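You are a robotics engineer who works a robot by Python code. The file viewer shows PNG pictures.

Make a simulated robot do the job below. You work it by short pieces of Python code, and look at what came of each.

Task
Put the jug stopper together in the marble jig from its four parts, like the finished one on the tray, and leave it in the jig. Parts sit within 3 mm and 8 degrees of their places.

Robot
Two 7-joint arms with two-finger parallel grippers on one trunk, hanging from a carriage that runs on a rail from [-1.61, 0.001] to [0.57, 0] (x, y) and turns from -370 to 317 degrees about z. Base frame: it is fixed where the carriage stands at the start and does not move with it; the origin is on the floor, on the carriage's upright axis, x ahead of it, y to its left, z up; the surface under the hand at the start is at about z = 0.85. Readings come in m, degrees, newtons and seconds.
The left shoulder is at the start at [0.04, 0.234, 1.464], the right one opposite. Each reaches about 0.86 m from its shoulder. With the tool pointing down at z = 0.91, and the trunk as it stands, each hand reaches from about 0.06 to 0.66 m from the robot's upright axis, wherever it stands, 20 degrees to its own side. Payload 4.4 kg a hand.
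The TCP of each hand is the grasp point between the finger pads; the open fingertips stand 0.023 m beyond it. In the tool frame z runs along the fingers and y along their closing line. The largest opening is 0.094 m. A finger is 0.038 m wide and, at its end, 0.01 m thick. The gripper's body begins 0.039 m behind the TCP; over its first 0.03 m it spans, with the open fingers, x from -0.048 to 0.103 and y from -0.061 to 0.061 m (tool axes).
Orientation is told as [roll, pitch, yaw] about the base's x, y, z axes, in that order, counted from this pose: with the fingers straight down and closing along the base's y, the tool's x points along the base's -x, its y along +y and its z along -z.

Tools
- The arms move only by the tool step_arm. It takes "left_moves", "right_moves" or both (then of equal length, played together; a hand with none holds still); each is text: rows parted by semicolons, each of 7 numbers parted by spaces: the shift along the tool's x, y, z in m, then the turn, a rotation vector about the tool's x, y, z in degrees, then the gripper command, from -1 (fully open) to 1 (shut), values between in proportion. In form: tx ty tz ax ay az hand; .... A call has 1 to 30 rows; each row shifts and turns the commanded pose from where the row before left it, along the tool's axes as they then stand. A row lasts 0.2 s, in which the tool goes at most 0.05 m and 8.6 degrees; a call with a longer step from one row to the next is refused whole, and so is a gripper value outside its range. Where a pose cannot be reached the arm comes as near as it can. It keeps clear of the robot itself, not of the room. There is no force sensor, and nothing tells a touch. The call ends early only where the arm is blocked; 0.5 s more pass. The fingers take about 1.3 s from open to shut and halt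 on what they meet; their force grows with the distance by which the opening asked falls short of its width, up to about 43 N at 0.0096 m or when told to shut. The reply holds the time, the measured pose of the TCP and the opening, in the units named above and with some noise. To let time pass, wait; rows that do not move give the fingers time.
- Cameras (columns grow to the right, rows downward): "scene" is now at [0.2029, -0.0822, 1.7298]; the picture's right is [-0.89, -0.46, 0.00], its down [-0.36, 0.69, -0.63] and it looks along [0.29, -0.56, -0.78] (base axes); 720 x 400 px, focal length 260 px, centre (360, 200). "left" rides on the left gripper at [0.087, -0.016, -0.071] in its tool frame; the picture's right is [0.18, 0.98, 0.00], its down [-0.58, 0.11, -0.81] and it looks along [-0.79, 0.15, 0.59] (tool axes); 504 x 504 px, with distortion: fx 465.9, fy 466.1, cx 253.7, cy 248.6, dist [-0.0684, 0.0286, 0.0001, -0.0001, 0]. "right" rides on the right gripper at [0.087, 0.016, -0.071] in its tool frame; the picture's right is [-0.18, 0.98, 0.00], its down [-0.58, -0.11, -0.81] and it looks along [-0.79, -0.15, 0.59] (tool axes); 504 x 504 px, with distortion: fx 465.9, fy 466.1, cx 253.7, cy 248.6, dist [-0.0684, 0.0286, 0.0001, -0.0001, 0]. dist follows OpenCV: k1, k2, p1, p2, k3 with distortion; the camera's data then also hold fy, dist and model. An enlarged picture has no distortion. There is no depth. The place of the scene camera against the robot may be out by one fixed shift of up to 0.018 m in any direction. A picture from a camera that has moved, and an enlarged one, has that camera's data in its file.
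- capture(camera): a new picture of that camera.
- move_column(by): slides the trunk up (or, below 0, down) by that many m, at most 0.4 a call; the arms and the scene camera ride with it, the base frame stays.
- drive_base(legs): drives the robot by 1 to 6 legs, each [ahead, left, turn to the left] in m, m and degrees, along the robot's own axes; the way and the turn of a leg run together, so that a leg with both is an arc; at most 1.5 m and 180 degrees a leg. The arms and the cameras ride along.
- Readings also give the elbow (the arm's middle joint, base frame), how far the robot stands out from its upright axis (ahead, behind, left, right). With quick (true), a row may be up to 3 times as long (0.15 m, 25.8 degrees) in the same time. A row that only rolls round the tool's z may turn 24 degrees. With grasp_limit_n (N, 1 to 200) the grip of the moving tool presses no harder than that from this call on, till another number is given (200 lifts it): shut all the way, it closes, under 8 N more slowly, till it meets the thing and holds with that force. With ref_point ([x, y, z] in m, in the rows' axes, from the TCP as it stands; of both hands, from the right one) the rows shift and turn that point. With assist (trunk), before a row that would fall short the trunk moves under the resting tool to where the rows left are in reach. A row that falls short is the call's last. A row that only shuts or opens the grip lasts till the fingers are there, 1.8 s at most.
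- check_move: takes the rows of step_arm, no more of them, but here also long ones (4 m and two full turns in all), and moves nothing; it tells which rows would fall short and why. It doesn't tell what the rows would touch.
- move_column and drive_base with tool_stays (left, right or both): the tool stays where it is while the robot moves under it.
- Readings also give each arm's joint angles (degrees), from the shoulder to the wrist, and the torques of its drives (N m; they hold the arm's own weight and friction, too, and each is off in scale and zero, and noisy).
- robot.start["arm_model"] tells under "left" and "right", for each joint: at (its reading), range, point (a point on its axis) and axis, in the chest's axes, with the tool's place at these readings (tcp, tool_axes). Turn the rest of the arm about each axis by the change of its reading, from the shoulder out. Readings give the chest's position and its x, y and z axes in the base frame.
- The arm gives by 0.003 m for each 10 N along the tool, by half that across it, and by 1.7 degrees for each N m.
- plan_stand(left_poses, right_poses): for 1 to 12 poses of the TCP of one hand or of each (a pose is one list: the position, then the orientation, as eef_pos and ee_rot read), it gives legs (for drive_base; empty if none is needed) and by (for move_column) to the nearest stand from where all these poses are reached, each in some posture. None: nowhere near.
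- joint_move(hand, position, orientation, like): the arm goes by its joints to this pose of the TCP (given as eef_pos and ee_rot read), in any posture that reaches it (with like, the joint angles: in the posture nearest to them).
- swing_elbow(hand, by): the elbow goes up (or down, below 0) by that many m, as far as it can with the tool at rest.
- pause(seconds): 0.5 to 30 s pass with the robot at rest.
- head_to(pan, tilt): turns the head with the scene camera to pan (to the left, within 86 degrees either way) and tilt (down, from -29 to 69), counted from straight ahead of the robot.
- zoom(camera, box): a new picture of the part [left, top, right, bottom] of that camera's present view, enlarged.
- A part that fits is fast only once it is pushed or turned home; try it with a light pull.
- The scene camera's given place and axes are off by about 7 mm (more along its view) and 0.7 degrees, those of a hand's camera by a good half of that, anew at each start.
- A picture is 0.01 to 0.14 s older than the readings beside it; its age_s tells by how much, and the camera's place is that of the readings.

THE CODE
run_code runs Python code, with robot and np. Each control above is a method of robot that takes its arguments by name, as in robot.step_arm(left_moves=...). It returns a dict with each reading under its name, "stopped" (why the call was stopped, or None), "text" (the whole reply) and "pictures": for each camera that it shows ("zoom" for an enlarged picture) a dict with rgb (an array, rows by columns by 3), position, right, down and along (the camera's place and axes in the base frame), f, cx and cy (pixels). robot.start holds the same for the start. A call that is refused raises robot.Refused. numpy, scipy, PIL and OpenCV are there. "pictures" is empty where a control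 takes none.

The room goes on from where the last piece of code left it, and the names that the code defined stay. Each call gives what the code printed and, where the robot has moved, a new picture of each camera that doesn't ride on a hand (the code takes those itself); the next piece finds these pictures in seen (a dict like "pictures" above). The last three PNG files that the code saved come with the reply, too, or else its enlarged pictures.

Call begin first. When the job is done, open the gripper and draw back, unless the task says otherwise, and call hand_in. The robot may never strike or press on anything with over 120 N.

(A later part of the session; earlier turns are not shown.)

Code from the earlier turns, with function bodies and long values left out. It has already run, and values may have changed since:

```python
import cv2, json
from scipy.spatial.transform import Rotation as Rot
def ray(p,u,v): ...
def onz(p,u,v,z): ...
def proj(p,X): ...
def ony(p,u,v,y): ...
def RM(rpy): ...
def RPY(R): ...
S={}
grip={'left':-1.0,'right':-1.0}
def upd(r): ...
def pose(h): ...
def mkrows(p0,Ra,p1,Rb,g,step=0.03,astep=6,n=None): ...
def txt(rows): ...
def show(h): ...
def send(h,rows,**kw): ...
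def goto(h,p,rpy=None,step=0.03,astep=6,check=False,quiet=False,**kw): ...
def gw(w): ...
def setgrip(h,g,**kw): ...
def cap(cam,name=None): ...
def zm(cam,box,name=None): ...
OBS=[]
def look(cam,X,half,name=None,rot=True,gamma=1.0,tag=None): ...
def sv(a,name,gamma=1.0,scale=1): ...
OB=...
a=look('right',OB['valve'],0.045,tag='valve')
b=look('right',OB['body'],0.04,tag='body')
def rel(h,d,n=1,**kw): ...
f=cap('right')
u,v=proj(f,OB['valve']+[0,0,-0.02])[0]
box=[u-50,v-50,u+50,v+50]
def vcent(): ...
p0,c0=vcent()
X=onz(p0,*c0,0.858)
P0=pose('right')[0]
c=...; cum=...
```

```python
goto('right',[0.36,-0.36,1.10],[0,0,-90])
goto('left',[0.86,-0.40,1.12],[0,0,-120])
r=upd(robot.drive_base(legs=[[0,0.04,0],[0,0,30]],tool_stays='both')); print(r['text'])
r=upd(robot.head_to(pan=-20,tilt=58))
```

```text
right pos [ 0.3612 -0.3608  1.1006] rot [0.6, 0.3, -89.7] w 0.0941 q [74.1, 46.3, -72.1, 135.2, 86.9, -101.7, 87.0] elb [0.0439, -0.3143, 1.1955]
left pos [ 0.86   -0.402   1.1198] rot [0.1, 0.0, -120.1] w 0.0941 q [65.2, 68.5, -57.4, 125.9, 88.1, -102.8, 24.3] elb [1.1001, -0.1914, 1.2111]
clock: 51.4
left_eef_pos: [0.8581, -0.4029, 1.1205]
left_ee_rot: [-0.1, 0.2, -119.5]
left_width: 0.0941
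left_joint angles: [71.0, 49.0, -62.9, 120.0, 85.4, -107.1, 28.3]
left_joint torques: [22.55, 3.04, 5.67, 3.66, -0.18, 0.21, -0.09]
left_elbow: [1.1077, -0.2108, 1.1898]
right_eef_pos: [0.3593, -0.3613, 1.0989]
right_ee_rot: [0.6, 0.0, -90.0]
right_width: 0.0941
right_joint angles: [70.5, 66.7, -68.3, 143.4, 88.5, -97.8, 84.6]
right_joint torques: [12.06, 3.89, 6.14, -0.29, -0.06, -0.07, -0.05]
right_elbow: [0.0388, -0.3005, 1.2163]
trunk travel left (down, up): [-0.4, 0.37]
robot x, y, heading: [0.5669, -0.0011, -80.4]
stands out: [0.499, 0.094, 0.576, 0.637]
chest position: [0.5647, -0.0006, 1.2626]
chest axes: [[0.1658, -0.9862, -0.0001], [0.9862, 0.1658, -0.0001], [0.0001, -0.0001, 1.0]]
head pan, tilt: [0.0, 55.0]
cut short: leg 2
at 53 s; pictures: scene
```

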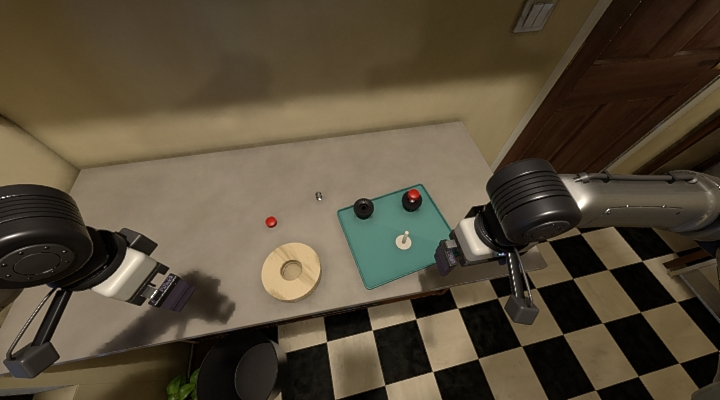

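```python
goto('right',[0.48,-0.52,1.08],[0,0,-90])
r=upd(robot.drive_base(legs=[[0,0,20]],tool_stays='both')); print(r['text'])
r=upd(robot.head_to(pan=-20,tilt=58))
```

```text
right pos [ 0.4824 -0.5203  1.0808] rot [-0.2, 0.1, -89.9] w 0.0941 q [74.6, 39.4, -73.1, 107.9, 80.7, -100.4, 75.4] elb [0.1805, -0.4113, 1.1884]
clock: 57.8
left_eef_pos: [0.858, -0.4034, 1.1205]
left_ee_rot: [0.1, 0.5, -119.3]
left_width: 0.0941
left_joint angles: [76.0, 22.5, -68.9, 102.2, 80.3, -108.1, 17.0]
left_joint torques: [27.48, -0.03, 6.3, 3.31, -0.21, 0.07, -0.07]
left_elbow: [1.0607, -0.166, 1.1896]
right_eef_pos: [0.4802, -0.5197, 1.0815]
right_ee_rot: [-0.2, 0.2, -89.9]
right_width: 0.0941
right_joint angles: [67.5, 68.7, -67.2, 124.4, 84.4, -96.1, 83.3]
right_joint torques: [14.0, 4.73, 7.78, 0.39, 0.01, -0.15, 0.05]
right_elbow: [0.1609, -0.4523, 1.2104]
trunk travel left (down, up): [-0.4, 0.37]
robot x, y, heading: [0.5601, 0.0004, -60.5]
stands out: [0.558, 0.094, 0.422, 0.648]
chest position: [0.5642, -0.0006, 1.2638]
chest axes: [[0.4927, -0.8702, 0.0], [0.8702, 0.4927, 0.0001], [-0.0001, 0.0, 1.0]]
head pan, tilt: [-20.0, 57.9]
at 59 s; pictures: scene
```

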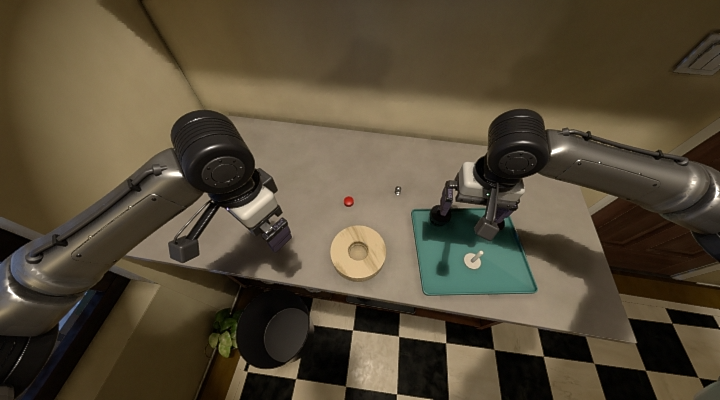

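```python
CAMOFF={'right':np.array([0.087,0.016,-0.071]),'left':np.array([0.087,-0.016,-0.071])}
def viewpose(h,X,yaw,tilt,dist,zz=0.095):
    R=RM([0,tilt,yaw]); dv=np.array([-0.087,-CAMOFF[h][1],zz]); dv/=np.linalg.norm(dv)
    return np.array(X)-dist*R@dv-R@CAMOFF[h],R
HALF=dict(fin=0.048,body=0.04,valve=0.045,jig=0.085,btn=0.022,spr=0.022)
def view(h,n,yaw,tilt,dist,also=()):
    t,R=viewpose(h,OB[n],yaw,tilt,dist)
    assert t[2]>0.955,t
    r=goto(h,t,R,quiet=True); upd(robot.pause(seconds=0.5))
    e=np.linalg.norm(pose(h)[0]-t)
    if e>0.008: print('short',n,yaw,tilt,e,r['text'][-300:])
    return [look(h,OB[m],HALF[m],tag=m) for m in (n,)+tuple(also)]
def mosaic(ps,name,cols=3,gamma=0.7):
    ims=[p['rgb'] if isinstance(p,dict) else p for p in ps]
    while len(ims)%cols: ims.append(np.zeros_like(ims[0]))
    sv(np.vstack([np.hstack(ims[i:i+cols]) for i in range(0,len(ims),cols)]),name,gamma)
ps=[]
for yaw,tilt in ((-90,0),(-130,0),(-60,0),(-90,22)):
    ps+=view('right','body',yaw,tilt,0.26)
for yaw,tilt in ((-90,22),(-90,0),(-60,0),(-130,0)):
    ps+=view('right','fin',yaw,tilt,0.26)
for yaw,tilt in ((-130,0),(-160,0),(-90,0),(-90,22)):
    ps+=view('right','valve',yaw,tilt,0.26)
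mosaic(ps,'a.png',4); show('right')
```

```text
right pos [ 0.4261 -0.4539  1.0244] rot [0.4, 22.4, -90.0] w 0.0941 q [57.0, 77.5, -70.0, 125.4, 98.9, -89.0, 75.6] elb [0.116, -0.412, 1.2188]
at 86 s; pictures: scene
```

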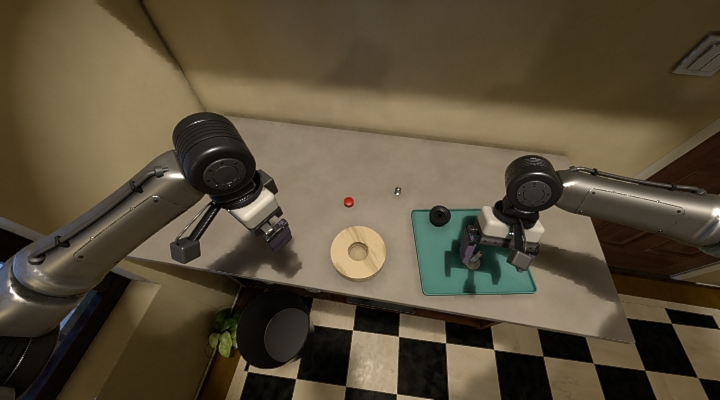

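View /workdir/runs/start0/a.png

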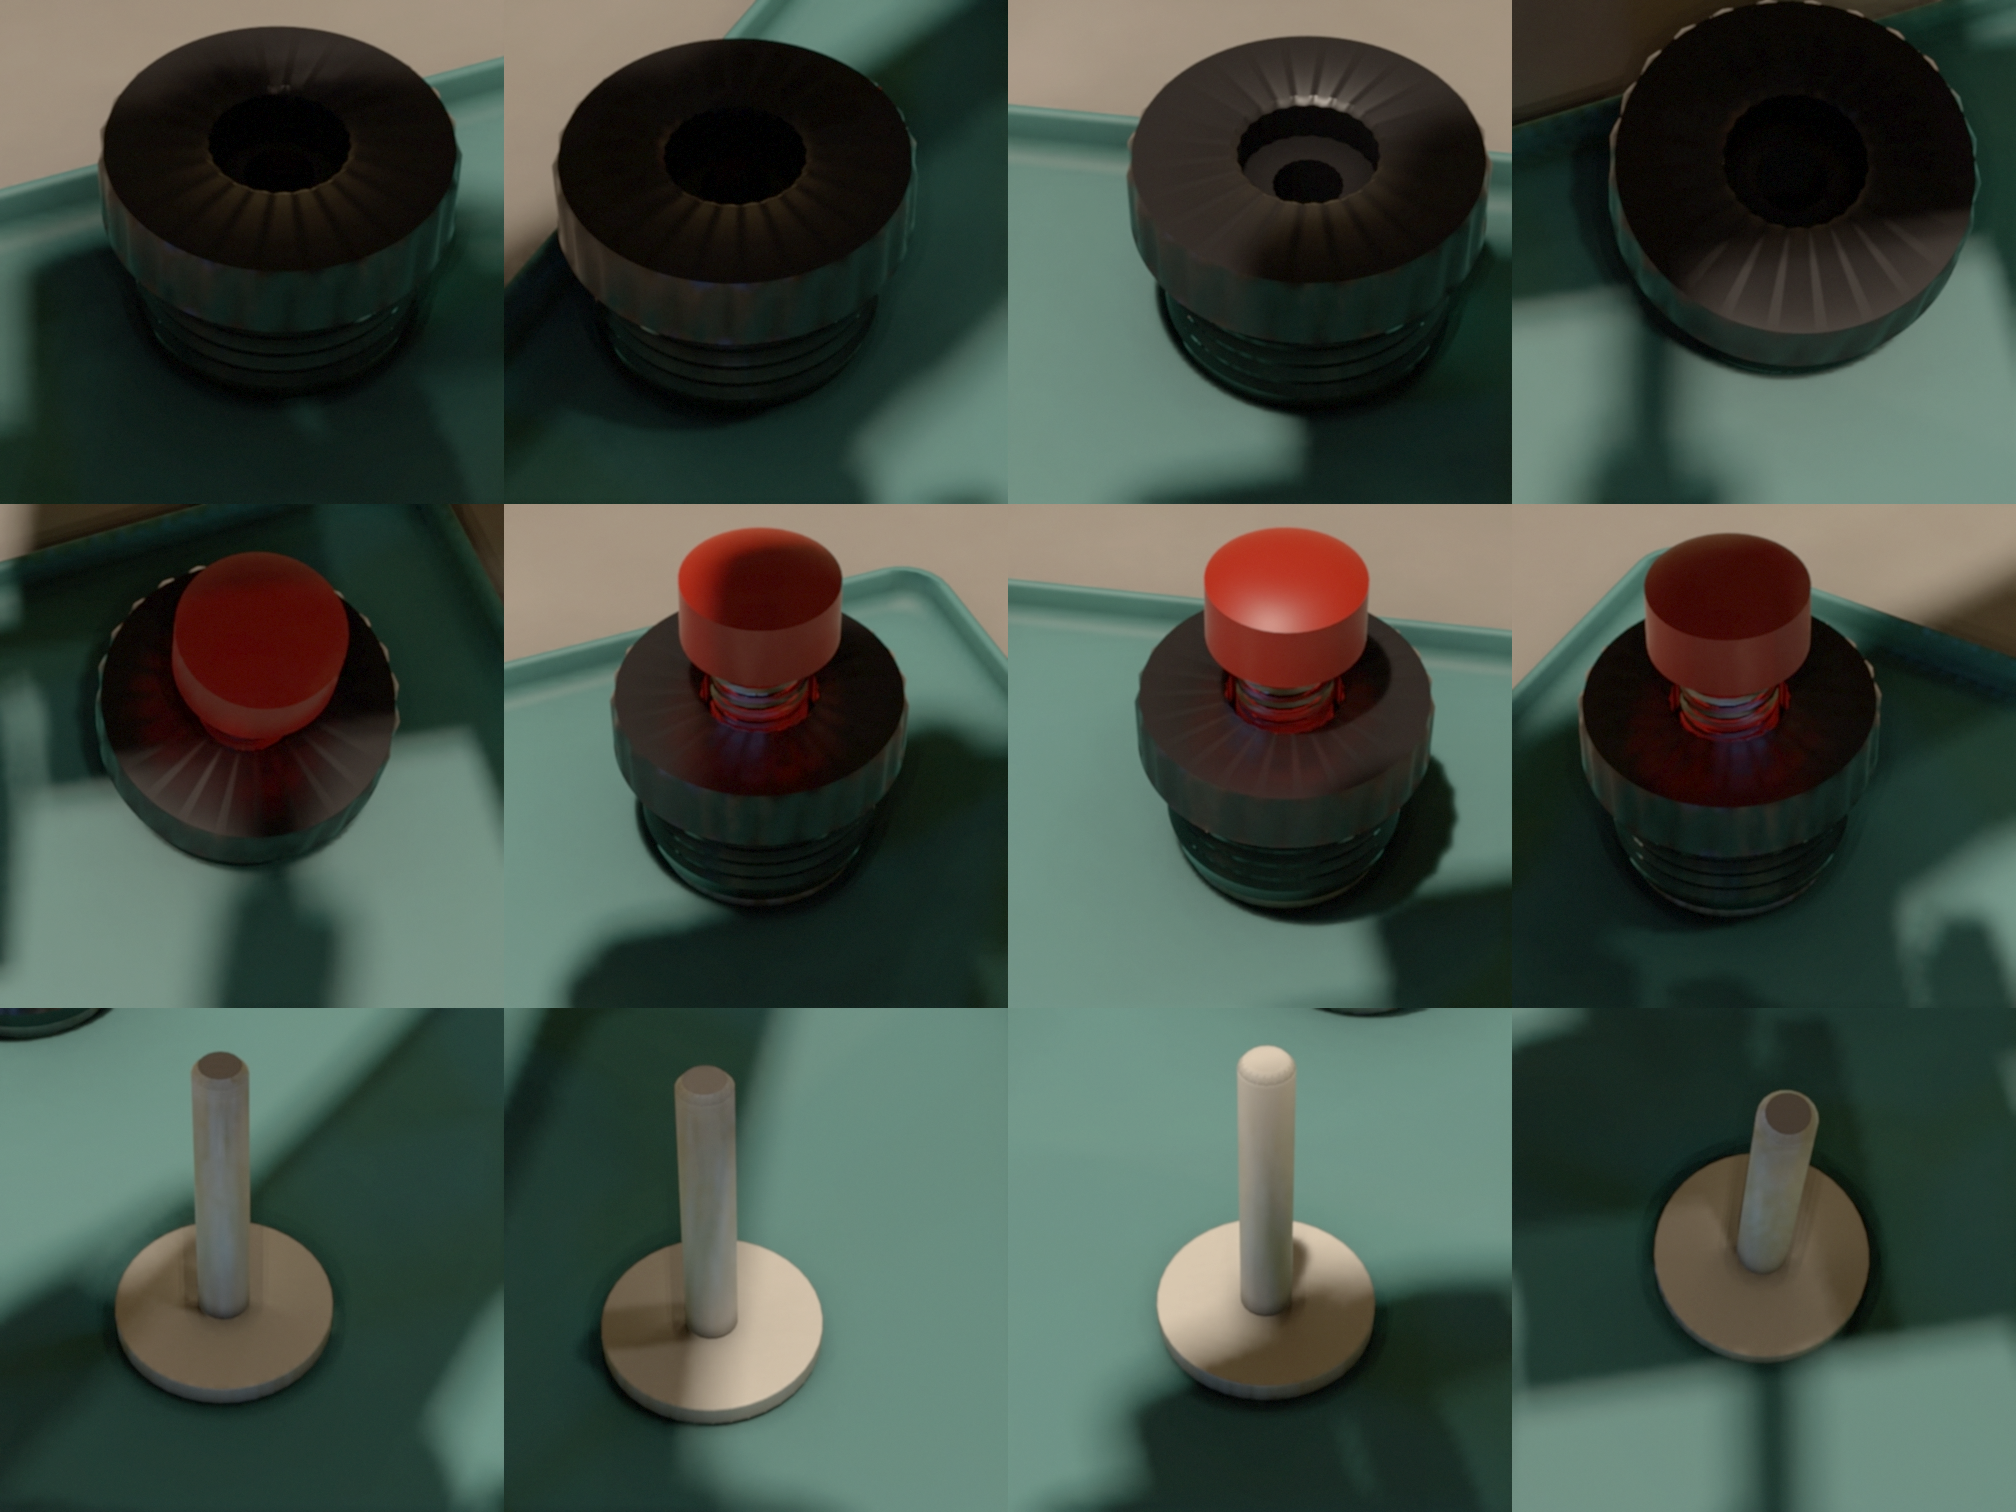

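```python
goto('left',[0.97,-0.33,1.10],[0,0,-150])
ps=[]
for yaw,tilt in ((-130,0),(-90,0),(-50,0),(-90,22)):
    ps+=view('right','spr',yaw,tilt,0.25)
for yaw,tilt in ((-90,22),(-90,0),(-50,0),(-10,0)):
    ps+=view('right','btn',yaw,tilt,0.25)
for yaw,tilt in ((-10,0),(-50,0),(-90,0),(-90,22)):
    ps+=view('right','jig',yaw,tilt,0.27)
mosaic(ps,'a.png',4,gamma=0.85); show('right')
```

```text
left pos [ 0.9713 -0.3317  1.1012] rot [0.1, -0.3, -150.0] w 0.0941 q [77.8, 43.5, -74.1, 110.8, 84.3, -99.7, -23.9] elb [1.1369, -0.0549, 1.209]
right pos [ 0.7252 -0.4227  1.0293] rot [0.2, 21.8, -89.8] w 0.0941 q [69.3, 29.7, -75.9, 103.5, 94.9, -92.9, 101.8] elb [0.3985, -0.5077, 1.1472]
at 115 s; pictures: scene
```

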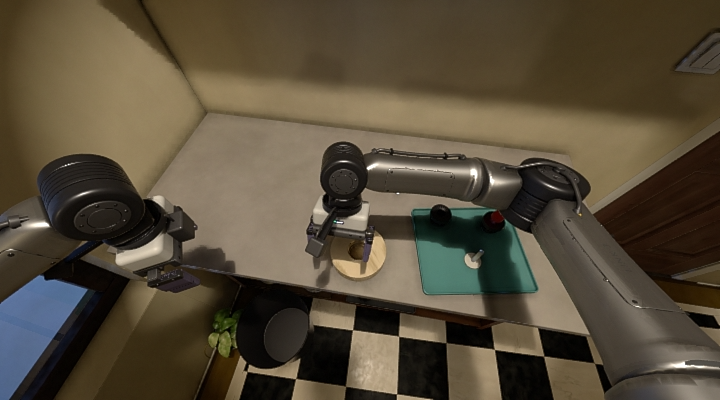

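View /workdir/runs/start0/a.png

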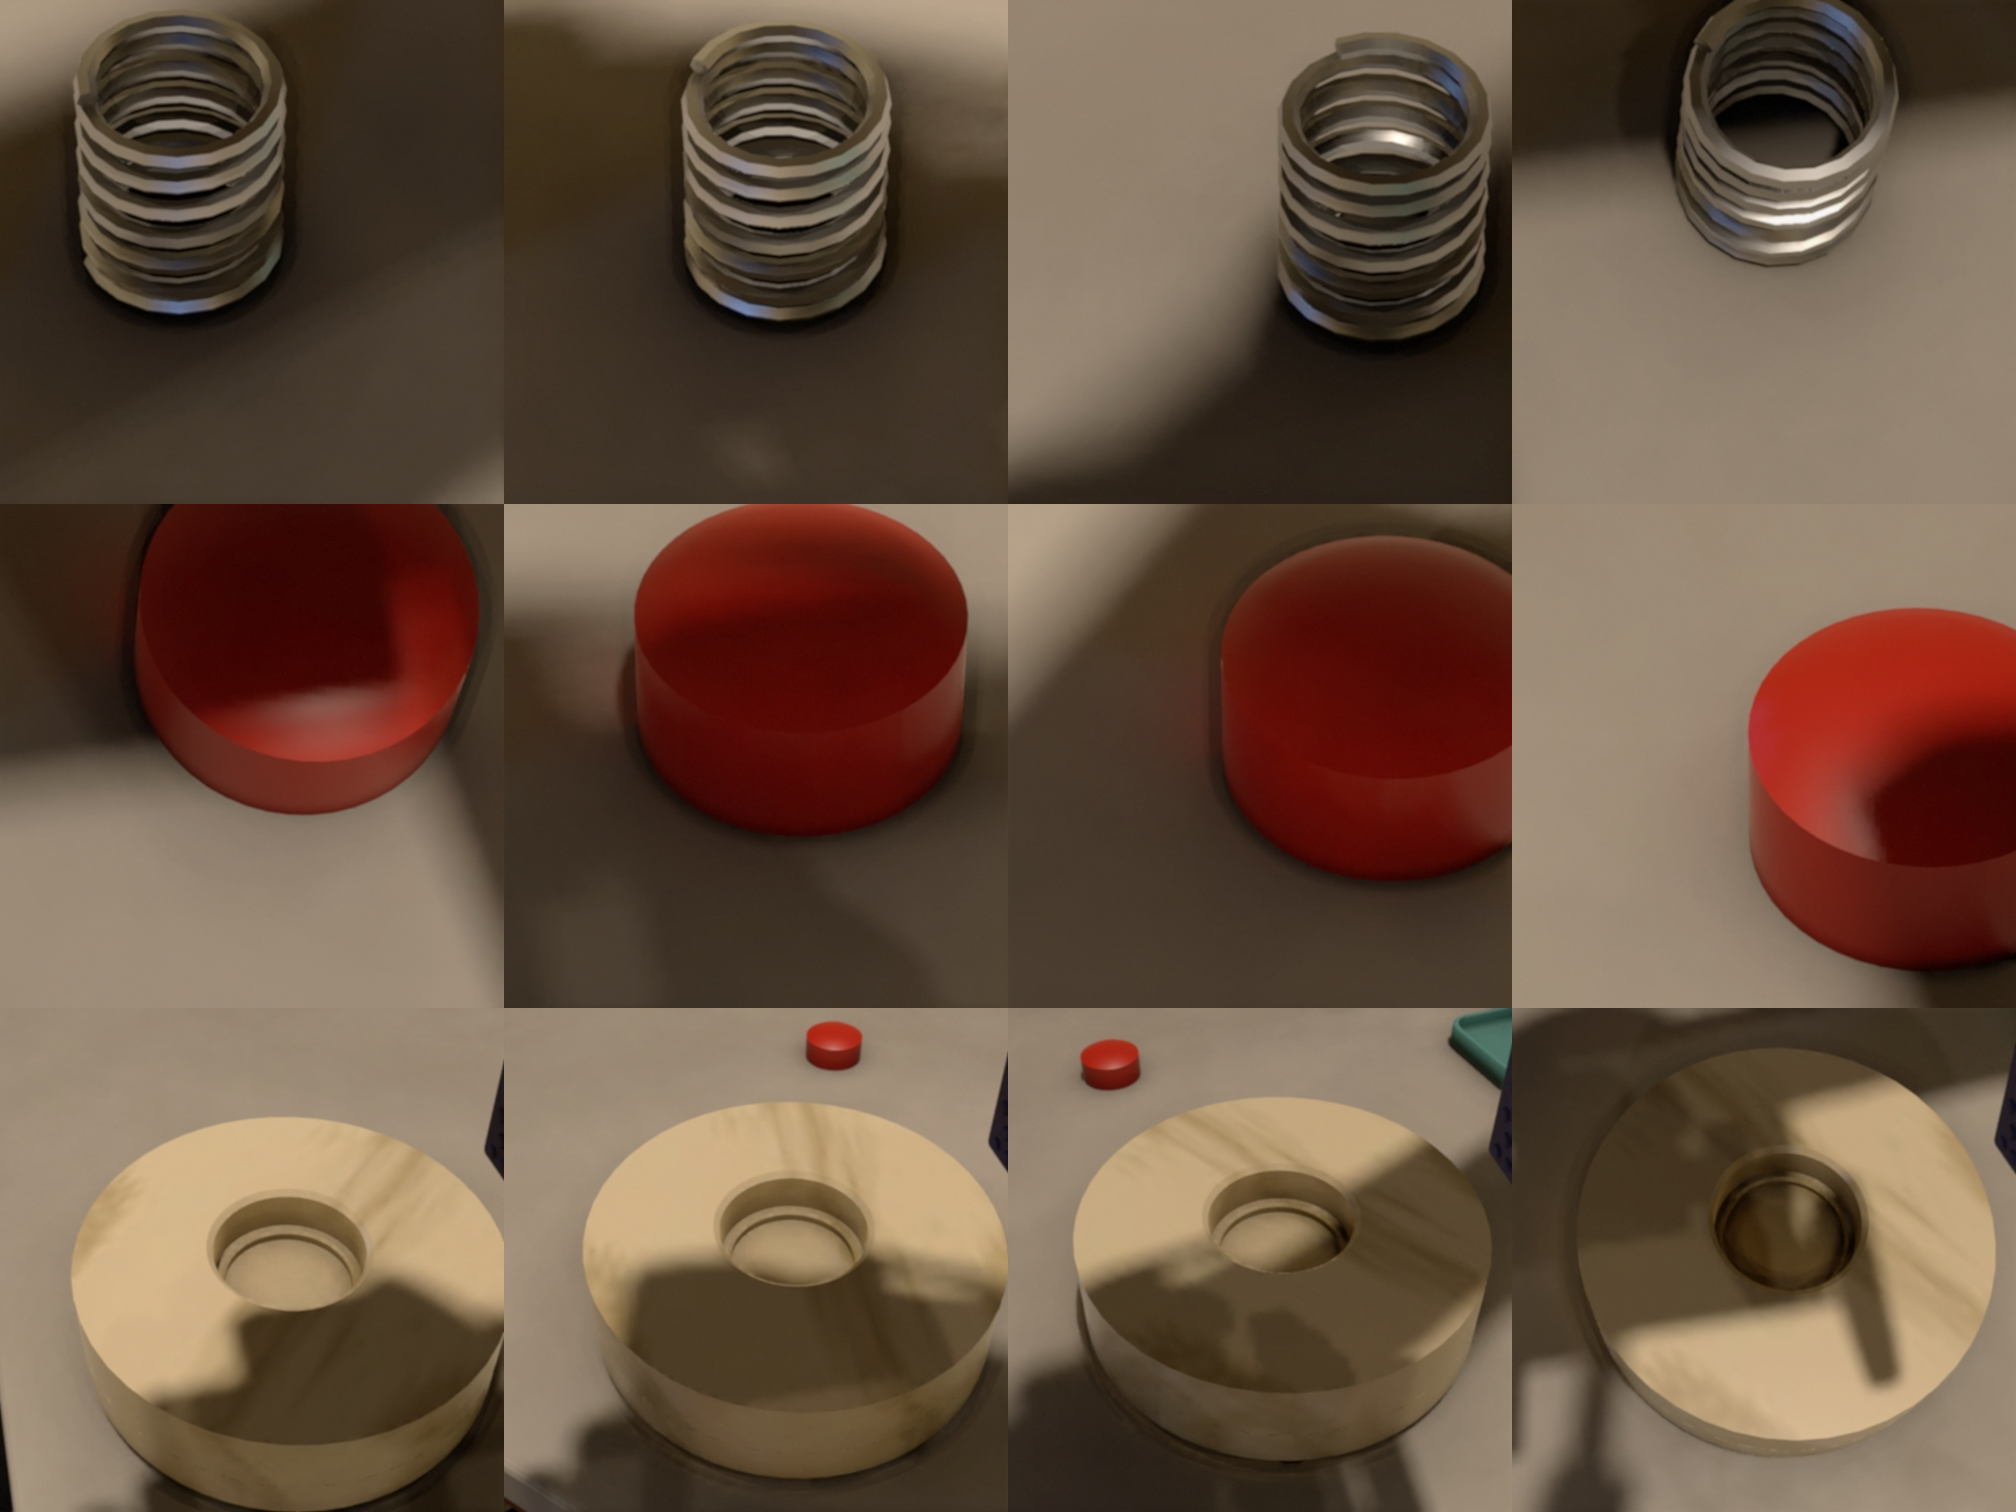

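```python
goto('right',[0.50,-0.47,1.06],[0,0,-90])
OB['btn']=np.array([0.755,-0.622,0.86])
ps=[]
for yaw,tilt in ((-150,0),(-180,0),(-150,20),(-120,0),(-90,0),(-100,20),(-120,-15)):
    if tilt<0:
        ps+=view('left','jig',yaw,tilt,0.36)
    else: ps+=view('left','jig',yaw,tilt,0.28)
    show('left')
mosaic(ps,'a.png',4,gamma=0.85)
```

```text
right pos [ 0.4974 -0.4648  1.0602] rot [0.2, 0.0, -90.0] w 0.0941 q [69.2, 67.4, -73.9, 133.3, 82.0, -92.8, 94.1] elb [0.1704, -0.4567, 1.2108]
left pos [ 0.788  -0.3919  1.0086] rot [-0.1, 0.0, -150.3] w 0.0941 q [71.4, 18.2, -82.8, 104.3, 73.1, -95.4, -5.6] elb [1.0371, -0.1806, 1.1479]
left pos [ 0.806  -0.4432  1.009 ] rot [-0.3, 0.4, 179.9] w 0.0941 q [75.1, 15.0, -85.3, 92.2, 75.5, -91.7, -43.1] elb [1.025, -0.1964, 1.1713]
left pos [ 0.7416 -0.4188  1.0345] rot [0.0, 20.0, -150.0] w 0.0941 q [86.5, 1.6, -98.2, 90.1, 86.2, -101.8, -0.4] elb [0.9528, -0.2579, 1.2347]
left pos [ 0.7411 -0.364   1.0094] rot [0.3, -0.1, -120.1] w 0.0941 q [79.1, 14.9, -93.8, 109.7, 77.6, -87.5, 35.9] elb [1.0264, -0.2021, 1.1925]
left pos [ 0.6897 -0.3605  1.0084] rot [-0.1, -0.1, -89.9] w 0.0941 q [76.4, 8.2, -92.0, 108.5, 76.0, -90.6, 71.1] elb [0.987, -0.2252, 1.174]
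left pos [ 0.699 -0.411  1.036] rot [0.0, 20.0, -99.7] w 0.0941 q [80.8, -0.1, -91.2, 85.2, 95.6, -101.7, 47.6] elb [0.944, -0.2579, 1.2043]
left pos [ 0.7835 -0.2758  1.0209] rot [-0.2, -14.9, -120.0] w 0.0941 q [76.4, 33.8, -93.0, 134.6, 64.8, -79.2, 42.4] elb [1.1021, -0.1084, 1.1808]
at 132 s; pictures: scene
```

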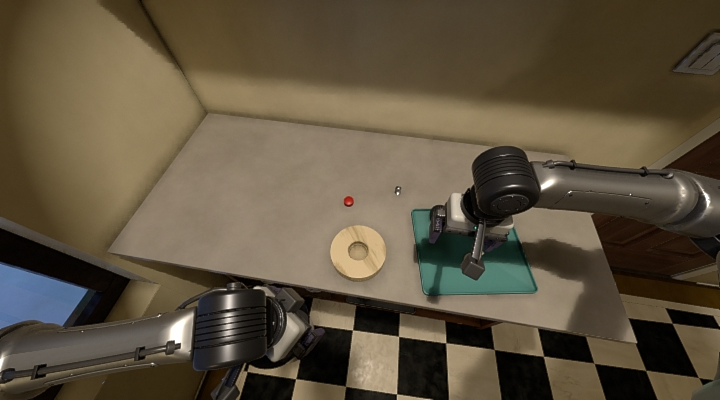

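View /workdir/runs/start0/a.png

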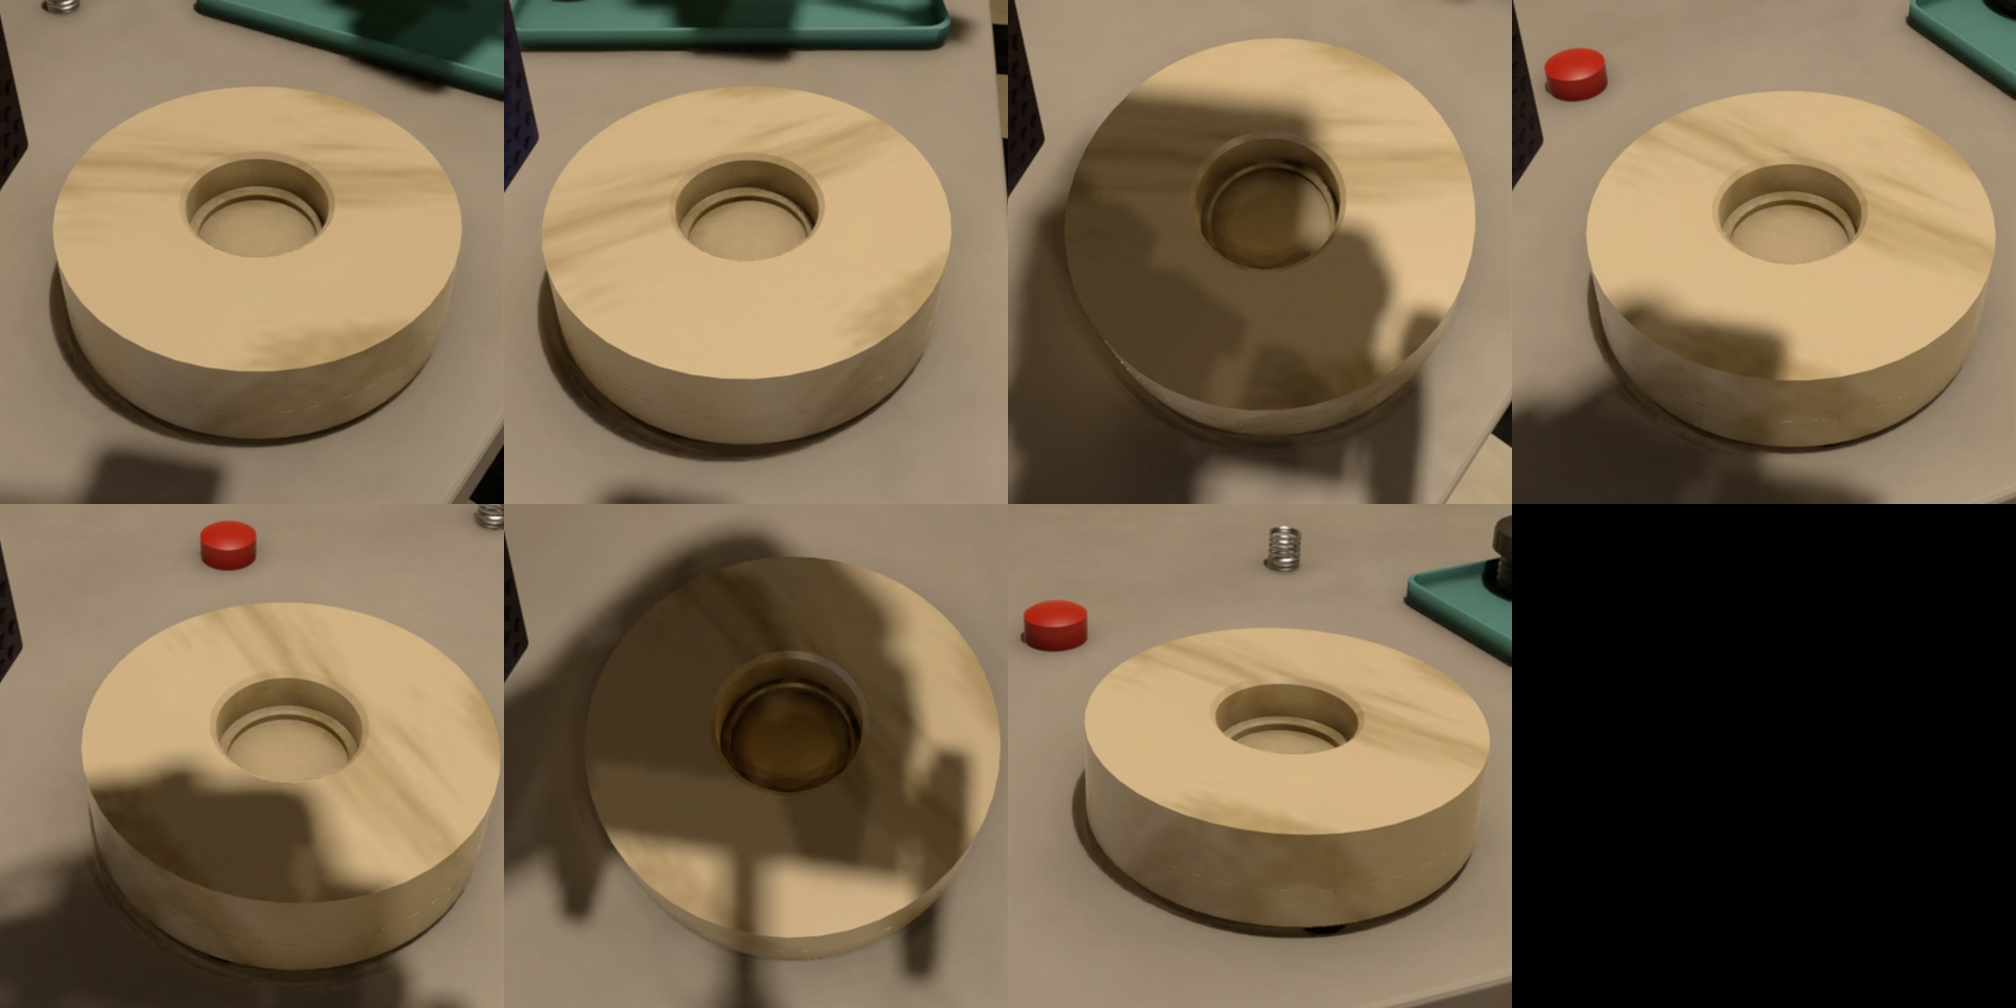

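```python
from scipy.optimize import least_squares
print([(i,o['tag']) for i,o in enumerate(OBS)])
picks={'body':{5:(280,148),6:(231,161),7:(301,159),8:(284,167),3:(276,160)},
'fin':{9:(261,128),10:(257,76),11:(278,77),12:(216,83),0:(252,110),1:(244,92),4:(235,50)},
'vtop':{13:(220,57),14:(201,72),15:(258,53),16:(276,106),2:(246,44)},
'vdisc':{13:(224,297),14:(208,316),15:(258,295),16:(250,247),2:(272,349)},
'spr':{17:(180,87),18:(283,100),19:(377,112),20:(279,87),35:(276,29)},
'btn':{21:(309,100),22:(297,113),23:(389,153),24:(413,234),26:(330,28),27:(102,48),32:(63,65),33:(228,34),35:(47,111)},
'jig':{25:(289,242),26:(290,221),27:(274,210),28:(276,210),29:(257,203),30:(243,206),31:(261,200),32:(278,210),33:(289,226),34:(286,219),35:(281,214)}}
HE={'right':np.zeros(6),'left':np.zeros(6)}
def corr(p,he=None,dv=None):
    q=dict(p); 
    if p.get('cam','scene')=='scene': return q
    he=HE[p['cam']] if he is None else he
    tp,Rt=p['tcp']; M=Rt@Rot.from_rotvec(he[3:]).as_matrix()@Rt.T
    pos=np.array(p['position'])+Rt@he[:3]
    if dv is not None:
        D=Rot.from_rotvec(dv[3:]).as_matrix(); M=D@M; pos=tp+D@(pos-tp)+dv[:3]
    q['position']=pos
    for k in('right','down','along'): q[k]=M@np.array(p[k])
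    return q
def pj(p,X):
    X=np.atleast_2d(X)-p['position']; z=X@p['along']
    return np.stack([p['cx']+p['f']*(X@p['right'])/z,p['cy']+p['f']*(X@p['down'])/z],1)
names=list(picks); x0=np.concatenate([np.zeros(12)]+[OB.get(n,OB['valve']) for n in names])
def res(x):
    out=[x[0:3]/0.003,x[3:6]/0.005,x[6:9]/0.003,x[9:12]/0.005]
    for j,n in enumerate(names):
        X=x[12+3*j:15+3*j]
        for i,uv in picks[n].items():
            p=corr(OBS[i],x[:6] if OBS[i]['cam']=='right' else x[6:12]); d=(X-p['position'])@p['along']
            out.append((pj(p,X)[0]-uv)*d/p['f']/0.0007)
    return np.concatenate(out)
s=least_squares(res,x0,x_scale=1e-3); print('rms mm',np.sqrt(np.mean(s.fun[12:]**2))*0.7)
cov=np.sqrt(np.diag(np.linalg.inv(s.jac.T@s.jac)))
print('R',s.x[:3]*1000,np.degrees(s.x[3:6]),cov[:3]*1000);print('L',s.x[6:9]*1000,np.degrees(s.x[9:12]),cov[6:9]*1000)
PT={n:s.x[12+3*j:15+3*j] for j,n in enumerate(names)}
for j,n in enumerate(names): print(n,PT[n],cov[12+3*j:15+3*j]*1000)
HE['right']=s.x[:6].copy();HE['left']=s.x[6:12].copy()
print(np.round(s.fun[12:].reshape(-1,2)*0.7,1).tolist())
```

```text
[(0, None), (1, None), (2, 'valve'), (3, 'body'), (4, 'fin'), (5, 'body'), (6, 'body'), (7, 'body'), (8, 'body'), (9, 'fin'), (10, 'fin'), (11, 'fin'), (12, 'fin'), (13, 'valve'), (14, 'valve'), (15, 'valve'), (16, 'valve'), (17, 'spr'), (18, 'spr'), (19, 'spr'), (20, 'spr'), (21, 'btn'), (22, 'btn'), (23, 'btn'), (24, 'btn'), (25, 'jig'), (26, 'jig'), (27, 'jig'), (28, 'jig'), (29, 'jig'), (30, 'jig'), (31, 'jig'), (32, 'jig'), (33, 'jig'), (34, 'jig'), (35, 'jig')]
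rms mm 0.7025453308060361
R [-0.5999  0.6327  2.2523] [-0.0925 -0.2134  0.2803] [0.9275 0.8406 1.4922]
L [ 3.9203  0.5292 -3.9079] [-0.1794 -0.219  -0.1329] [1.398  0.9163 1.6433]
body [ 0.492  -0.611   0.8875] [0.4598 0.6336 0.9599]
fin [ 0.3534 -0.6088  0.9199] [0.4386 0.5858 0.8524]
vtop [ 0.4047 -0.5006  0.9162] [0.5129 0.561  0.9002]
vdisc [ 0.4049 -0.5003  0.8564] [0.492  0.5568 0.9585]
spr [ 0.6133 -0.6898  0.8695] [0.4843 0.6423 1.0615]
btn [ 0.7537 -0.6291  0.8596] [0.4278 0.5552 0.9518]
jig [ 0.6974 -0.4689  0.8844] [0.3907 0.4007 0.9092]
[[-0.8, 0.6], [0.4, -1.6], [-0.3, 0.8], [-0.5, -0.5], [0.4, 0.2], [1.2, -0.7], [-0.8, -0.0], [-0.1, 0.8], [0.7, 0.3], [-0.6, -0.7], [-0.2, 0.6], [-0.2, -0.4], [-0.0, 0.8], [-0.3, 0.4], [0.1, 0.3], [0.4, -0.2], [0.1, -1.0], [0.2, 0.5], [0.1, -0.1], [-0.1, -0.1], [0.3, -0.4], [-0.2, -0.0], [0.3, 0.4], [-0.3, -1.1], [-0.7, 0.7], [0.9, -0.6], [-0.4, 0.2], [-0.5, -0.2], [-0.3, 0.7], [-0.9, 1.0], [-0.0, 0.2], [-0.0, 0.9], [0.2, -1.1], [-0.4, -0.2], [1.2, -1.6], [-0.0, 0.5], [-1.1, -0.1], [0.3, 0.8], [1.0, -1.1], [1.4, -0.0], [1.2, 1.2], [-0.7, 0.5], [-1.0, 1.8], [-0.1, -0.2], [0.7, -2.1], [-0.0, -0.4], [-0.6, 0.2]]
at 132 s; pictures: none, as the robot has not moved
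```

```python
from scipy.ndimage import map_coordinates, gaussian_filter
def prep(p):
    if '_g' not in p:
        a=(p['rgb']/255.)**0.7*255; p['_g']=np.stack([gaussian_filter(a[:,:,k],1.0) for k in range(3)],2)
    return p['_g']
ARC={'all':np.arange(0,360,6.),'front':np.arange(-66,67,4.),'back':np.arange(110,251,4.),'back2':np.arange(135,226,3.),'nb':np.r_[np.arange(-155,156,6.)]}
def fpts(q,C,f,A=None):
    # f=(kind,z,r,arc) circle or ('l',z0,r,z1); returns 3D points and tangents; C axis origin, A rotation of the part
    A=np.eye(3) if A is None else A
    v=A.T@(q['position']-C); az=np.arctan2(v[1],v[0])
    if f[0]=='c':
        a=az+np.radians(ARC[f[3]] if isinstance(f[3],str) else np.array(f[3],float))
        P=np.stack([f[2]*np.cos(a),f[2]*np.sin(a),np.full(len(a),f[1])],1); T=np.stack([-np.sin(a),np.cos(a),0*a],1)
    else:
        b=np.arccos(f[2]/np.hypot(v[0],v[1])); zs=np.linspace(f[1],f[3],12)
        sides=f[4] if len(f)>4 else (1,-1)
        P=np.array([[f[2]*np.cos(az+s*b),f[2]*np.sin(az+s*b),z] for s in sides for z in zs]); T=np.tile([0,0,1.],(len(P),1))
    return C+P@A.T,T@A.T
def edges(p,q,P,T,w,thr=1.5):
    g=prep(p); uv=pj(q,P); t=pj(q,P+1e-4*T)-uv; t/=np.linalg.norm(t,axis=1)[:,None]; n=np.stack([-t[:,1],t[:,0]],1)
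    s=np.arange(-w,w+.01,0.5); G=0
    prof=np.zeros((len(P),len(s),3))
    for o in(-1.5,0,1.5):
        X=uv[:,None]+s[None,:,None]*n[:,None]+o*t[:,None]
        for k in range(3): prof[:,:,k]+=map_coordinates(g[:,:,k],[X[...,1],X[...,0]],order=1,mode='nearest')/3
    G=np.linalg.norm(np.gradient(prof,0.5,axis=1),axis=2)
    k=np.argmax(G*np.exp(-0.5*(s/(w*0.9))**2),1); ii=np.arange(len(P)); H,W=g.shape[:2]
    ok=(k>1)&(k<len(s)-2)&(G[ii,k]>thr)&(uv[:,0]>4)&(uv[:,0]<W-5)&(uv[:,1]>4)&(uv[:,1]<H-5)
    return uv+s[k][:,None]*n,n,ok
# geometry: absolute z
GEO=dict(valve=dict(xy=PT['vdisc'][:2].copy(),f=[['c',.8564,.0195,'nb'],['c',.8525,.0195,'front'],['l',.875,.0046,.91],['c',.9162,.0036,'all']]),
body=dict(xy=PT['body'][:2].copy(),f=[['c',.8875,.0265,'all'],['c',.8875,.0105,'all'],['c',.875,.027,'front']]),
fin=dict(xy=PT['fin'][:2].copy(),f=[['c',.9199,.0135,'all'],['c',.908,.0135,'front'],['c',.8915,.0265,np.arange(-120,121,5.)]]),
btn=dict(xy=PT['btn'][:2].copy(),f=[['c',.8596,.0135,'all'],['c',.848,.0135,'front']]),
jig=dict(xy=PT['jig'][:2].copy(),f=[['c',.8844,.068,'all'],['c',.8844,.0262,'all'],['c',.8824,.0242,'back'],['c',.850,.068,'front']]))
OBS[0]['tag']=OBS[1]['tag']='fin'
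def draw(p,q,C,fs,A=None,gamma=0.7):
    im=np.ascontiguousarray((255*(p['rgb']/255.)**gamma).astype(np.uint8))
    for f in fs:
        for u,v in pj(q,fpts(q,C,f,A)[0]):
            if abs(u)<3000 and abs(v)<3000: cv2.circle(im,(int(round(u)),int(round(v))),1,(0,255,255),-1)
    return im
ims=[]
for i in (2,15,3,7,4,11,22,27,29):
    p=OBS[i];g=GEO[p['tag']]; ims.append(draw(p,corr(p),np.r_[g['xy'],0],g['f']))
mosaic(ims,'a.png',3,1.0)
```

```text
at 132 s; pictures: a.png
```

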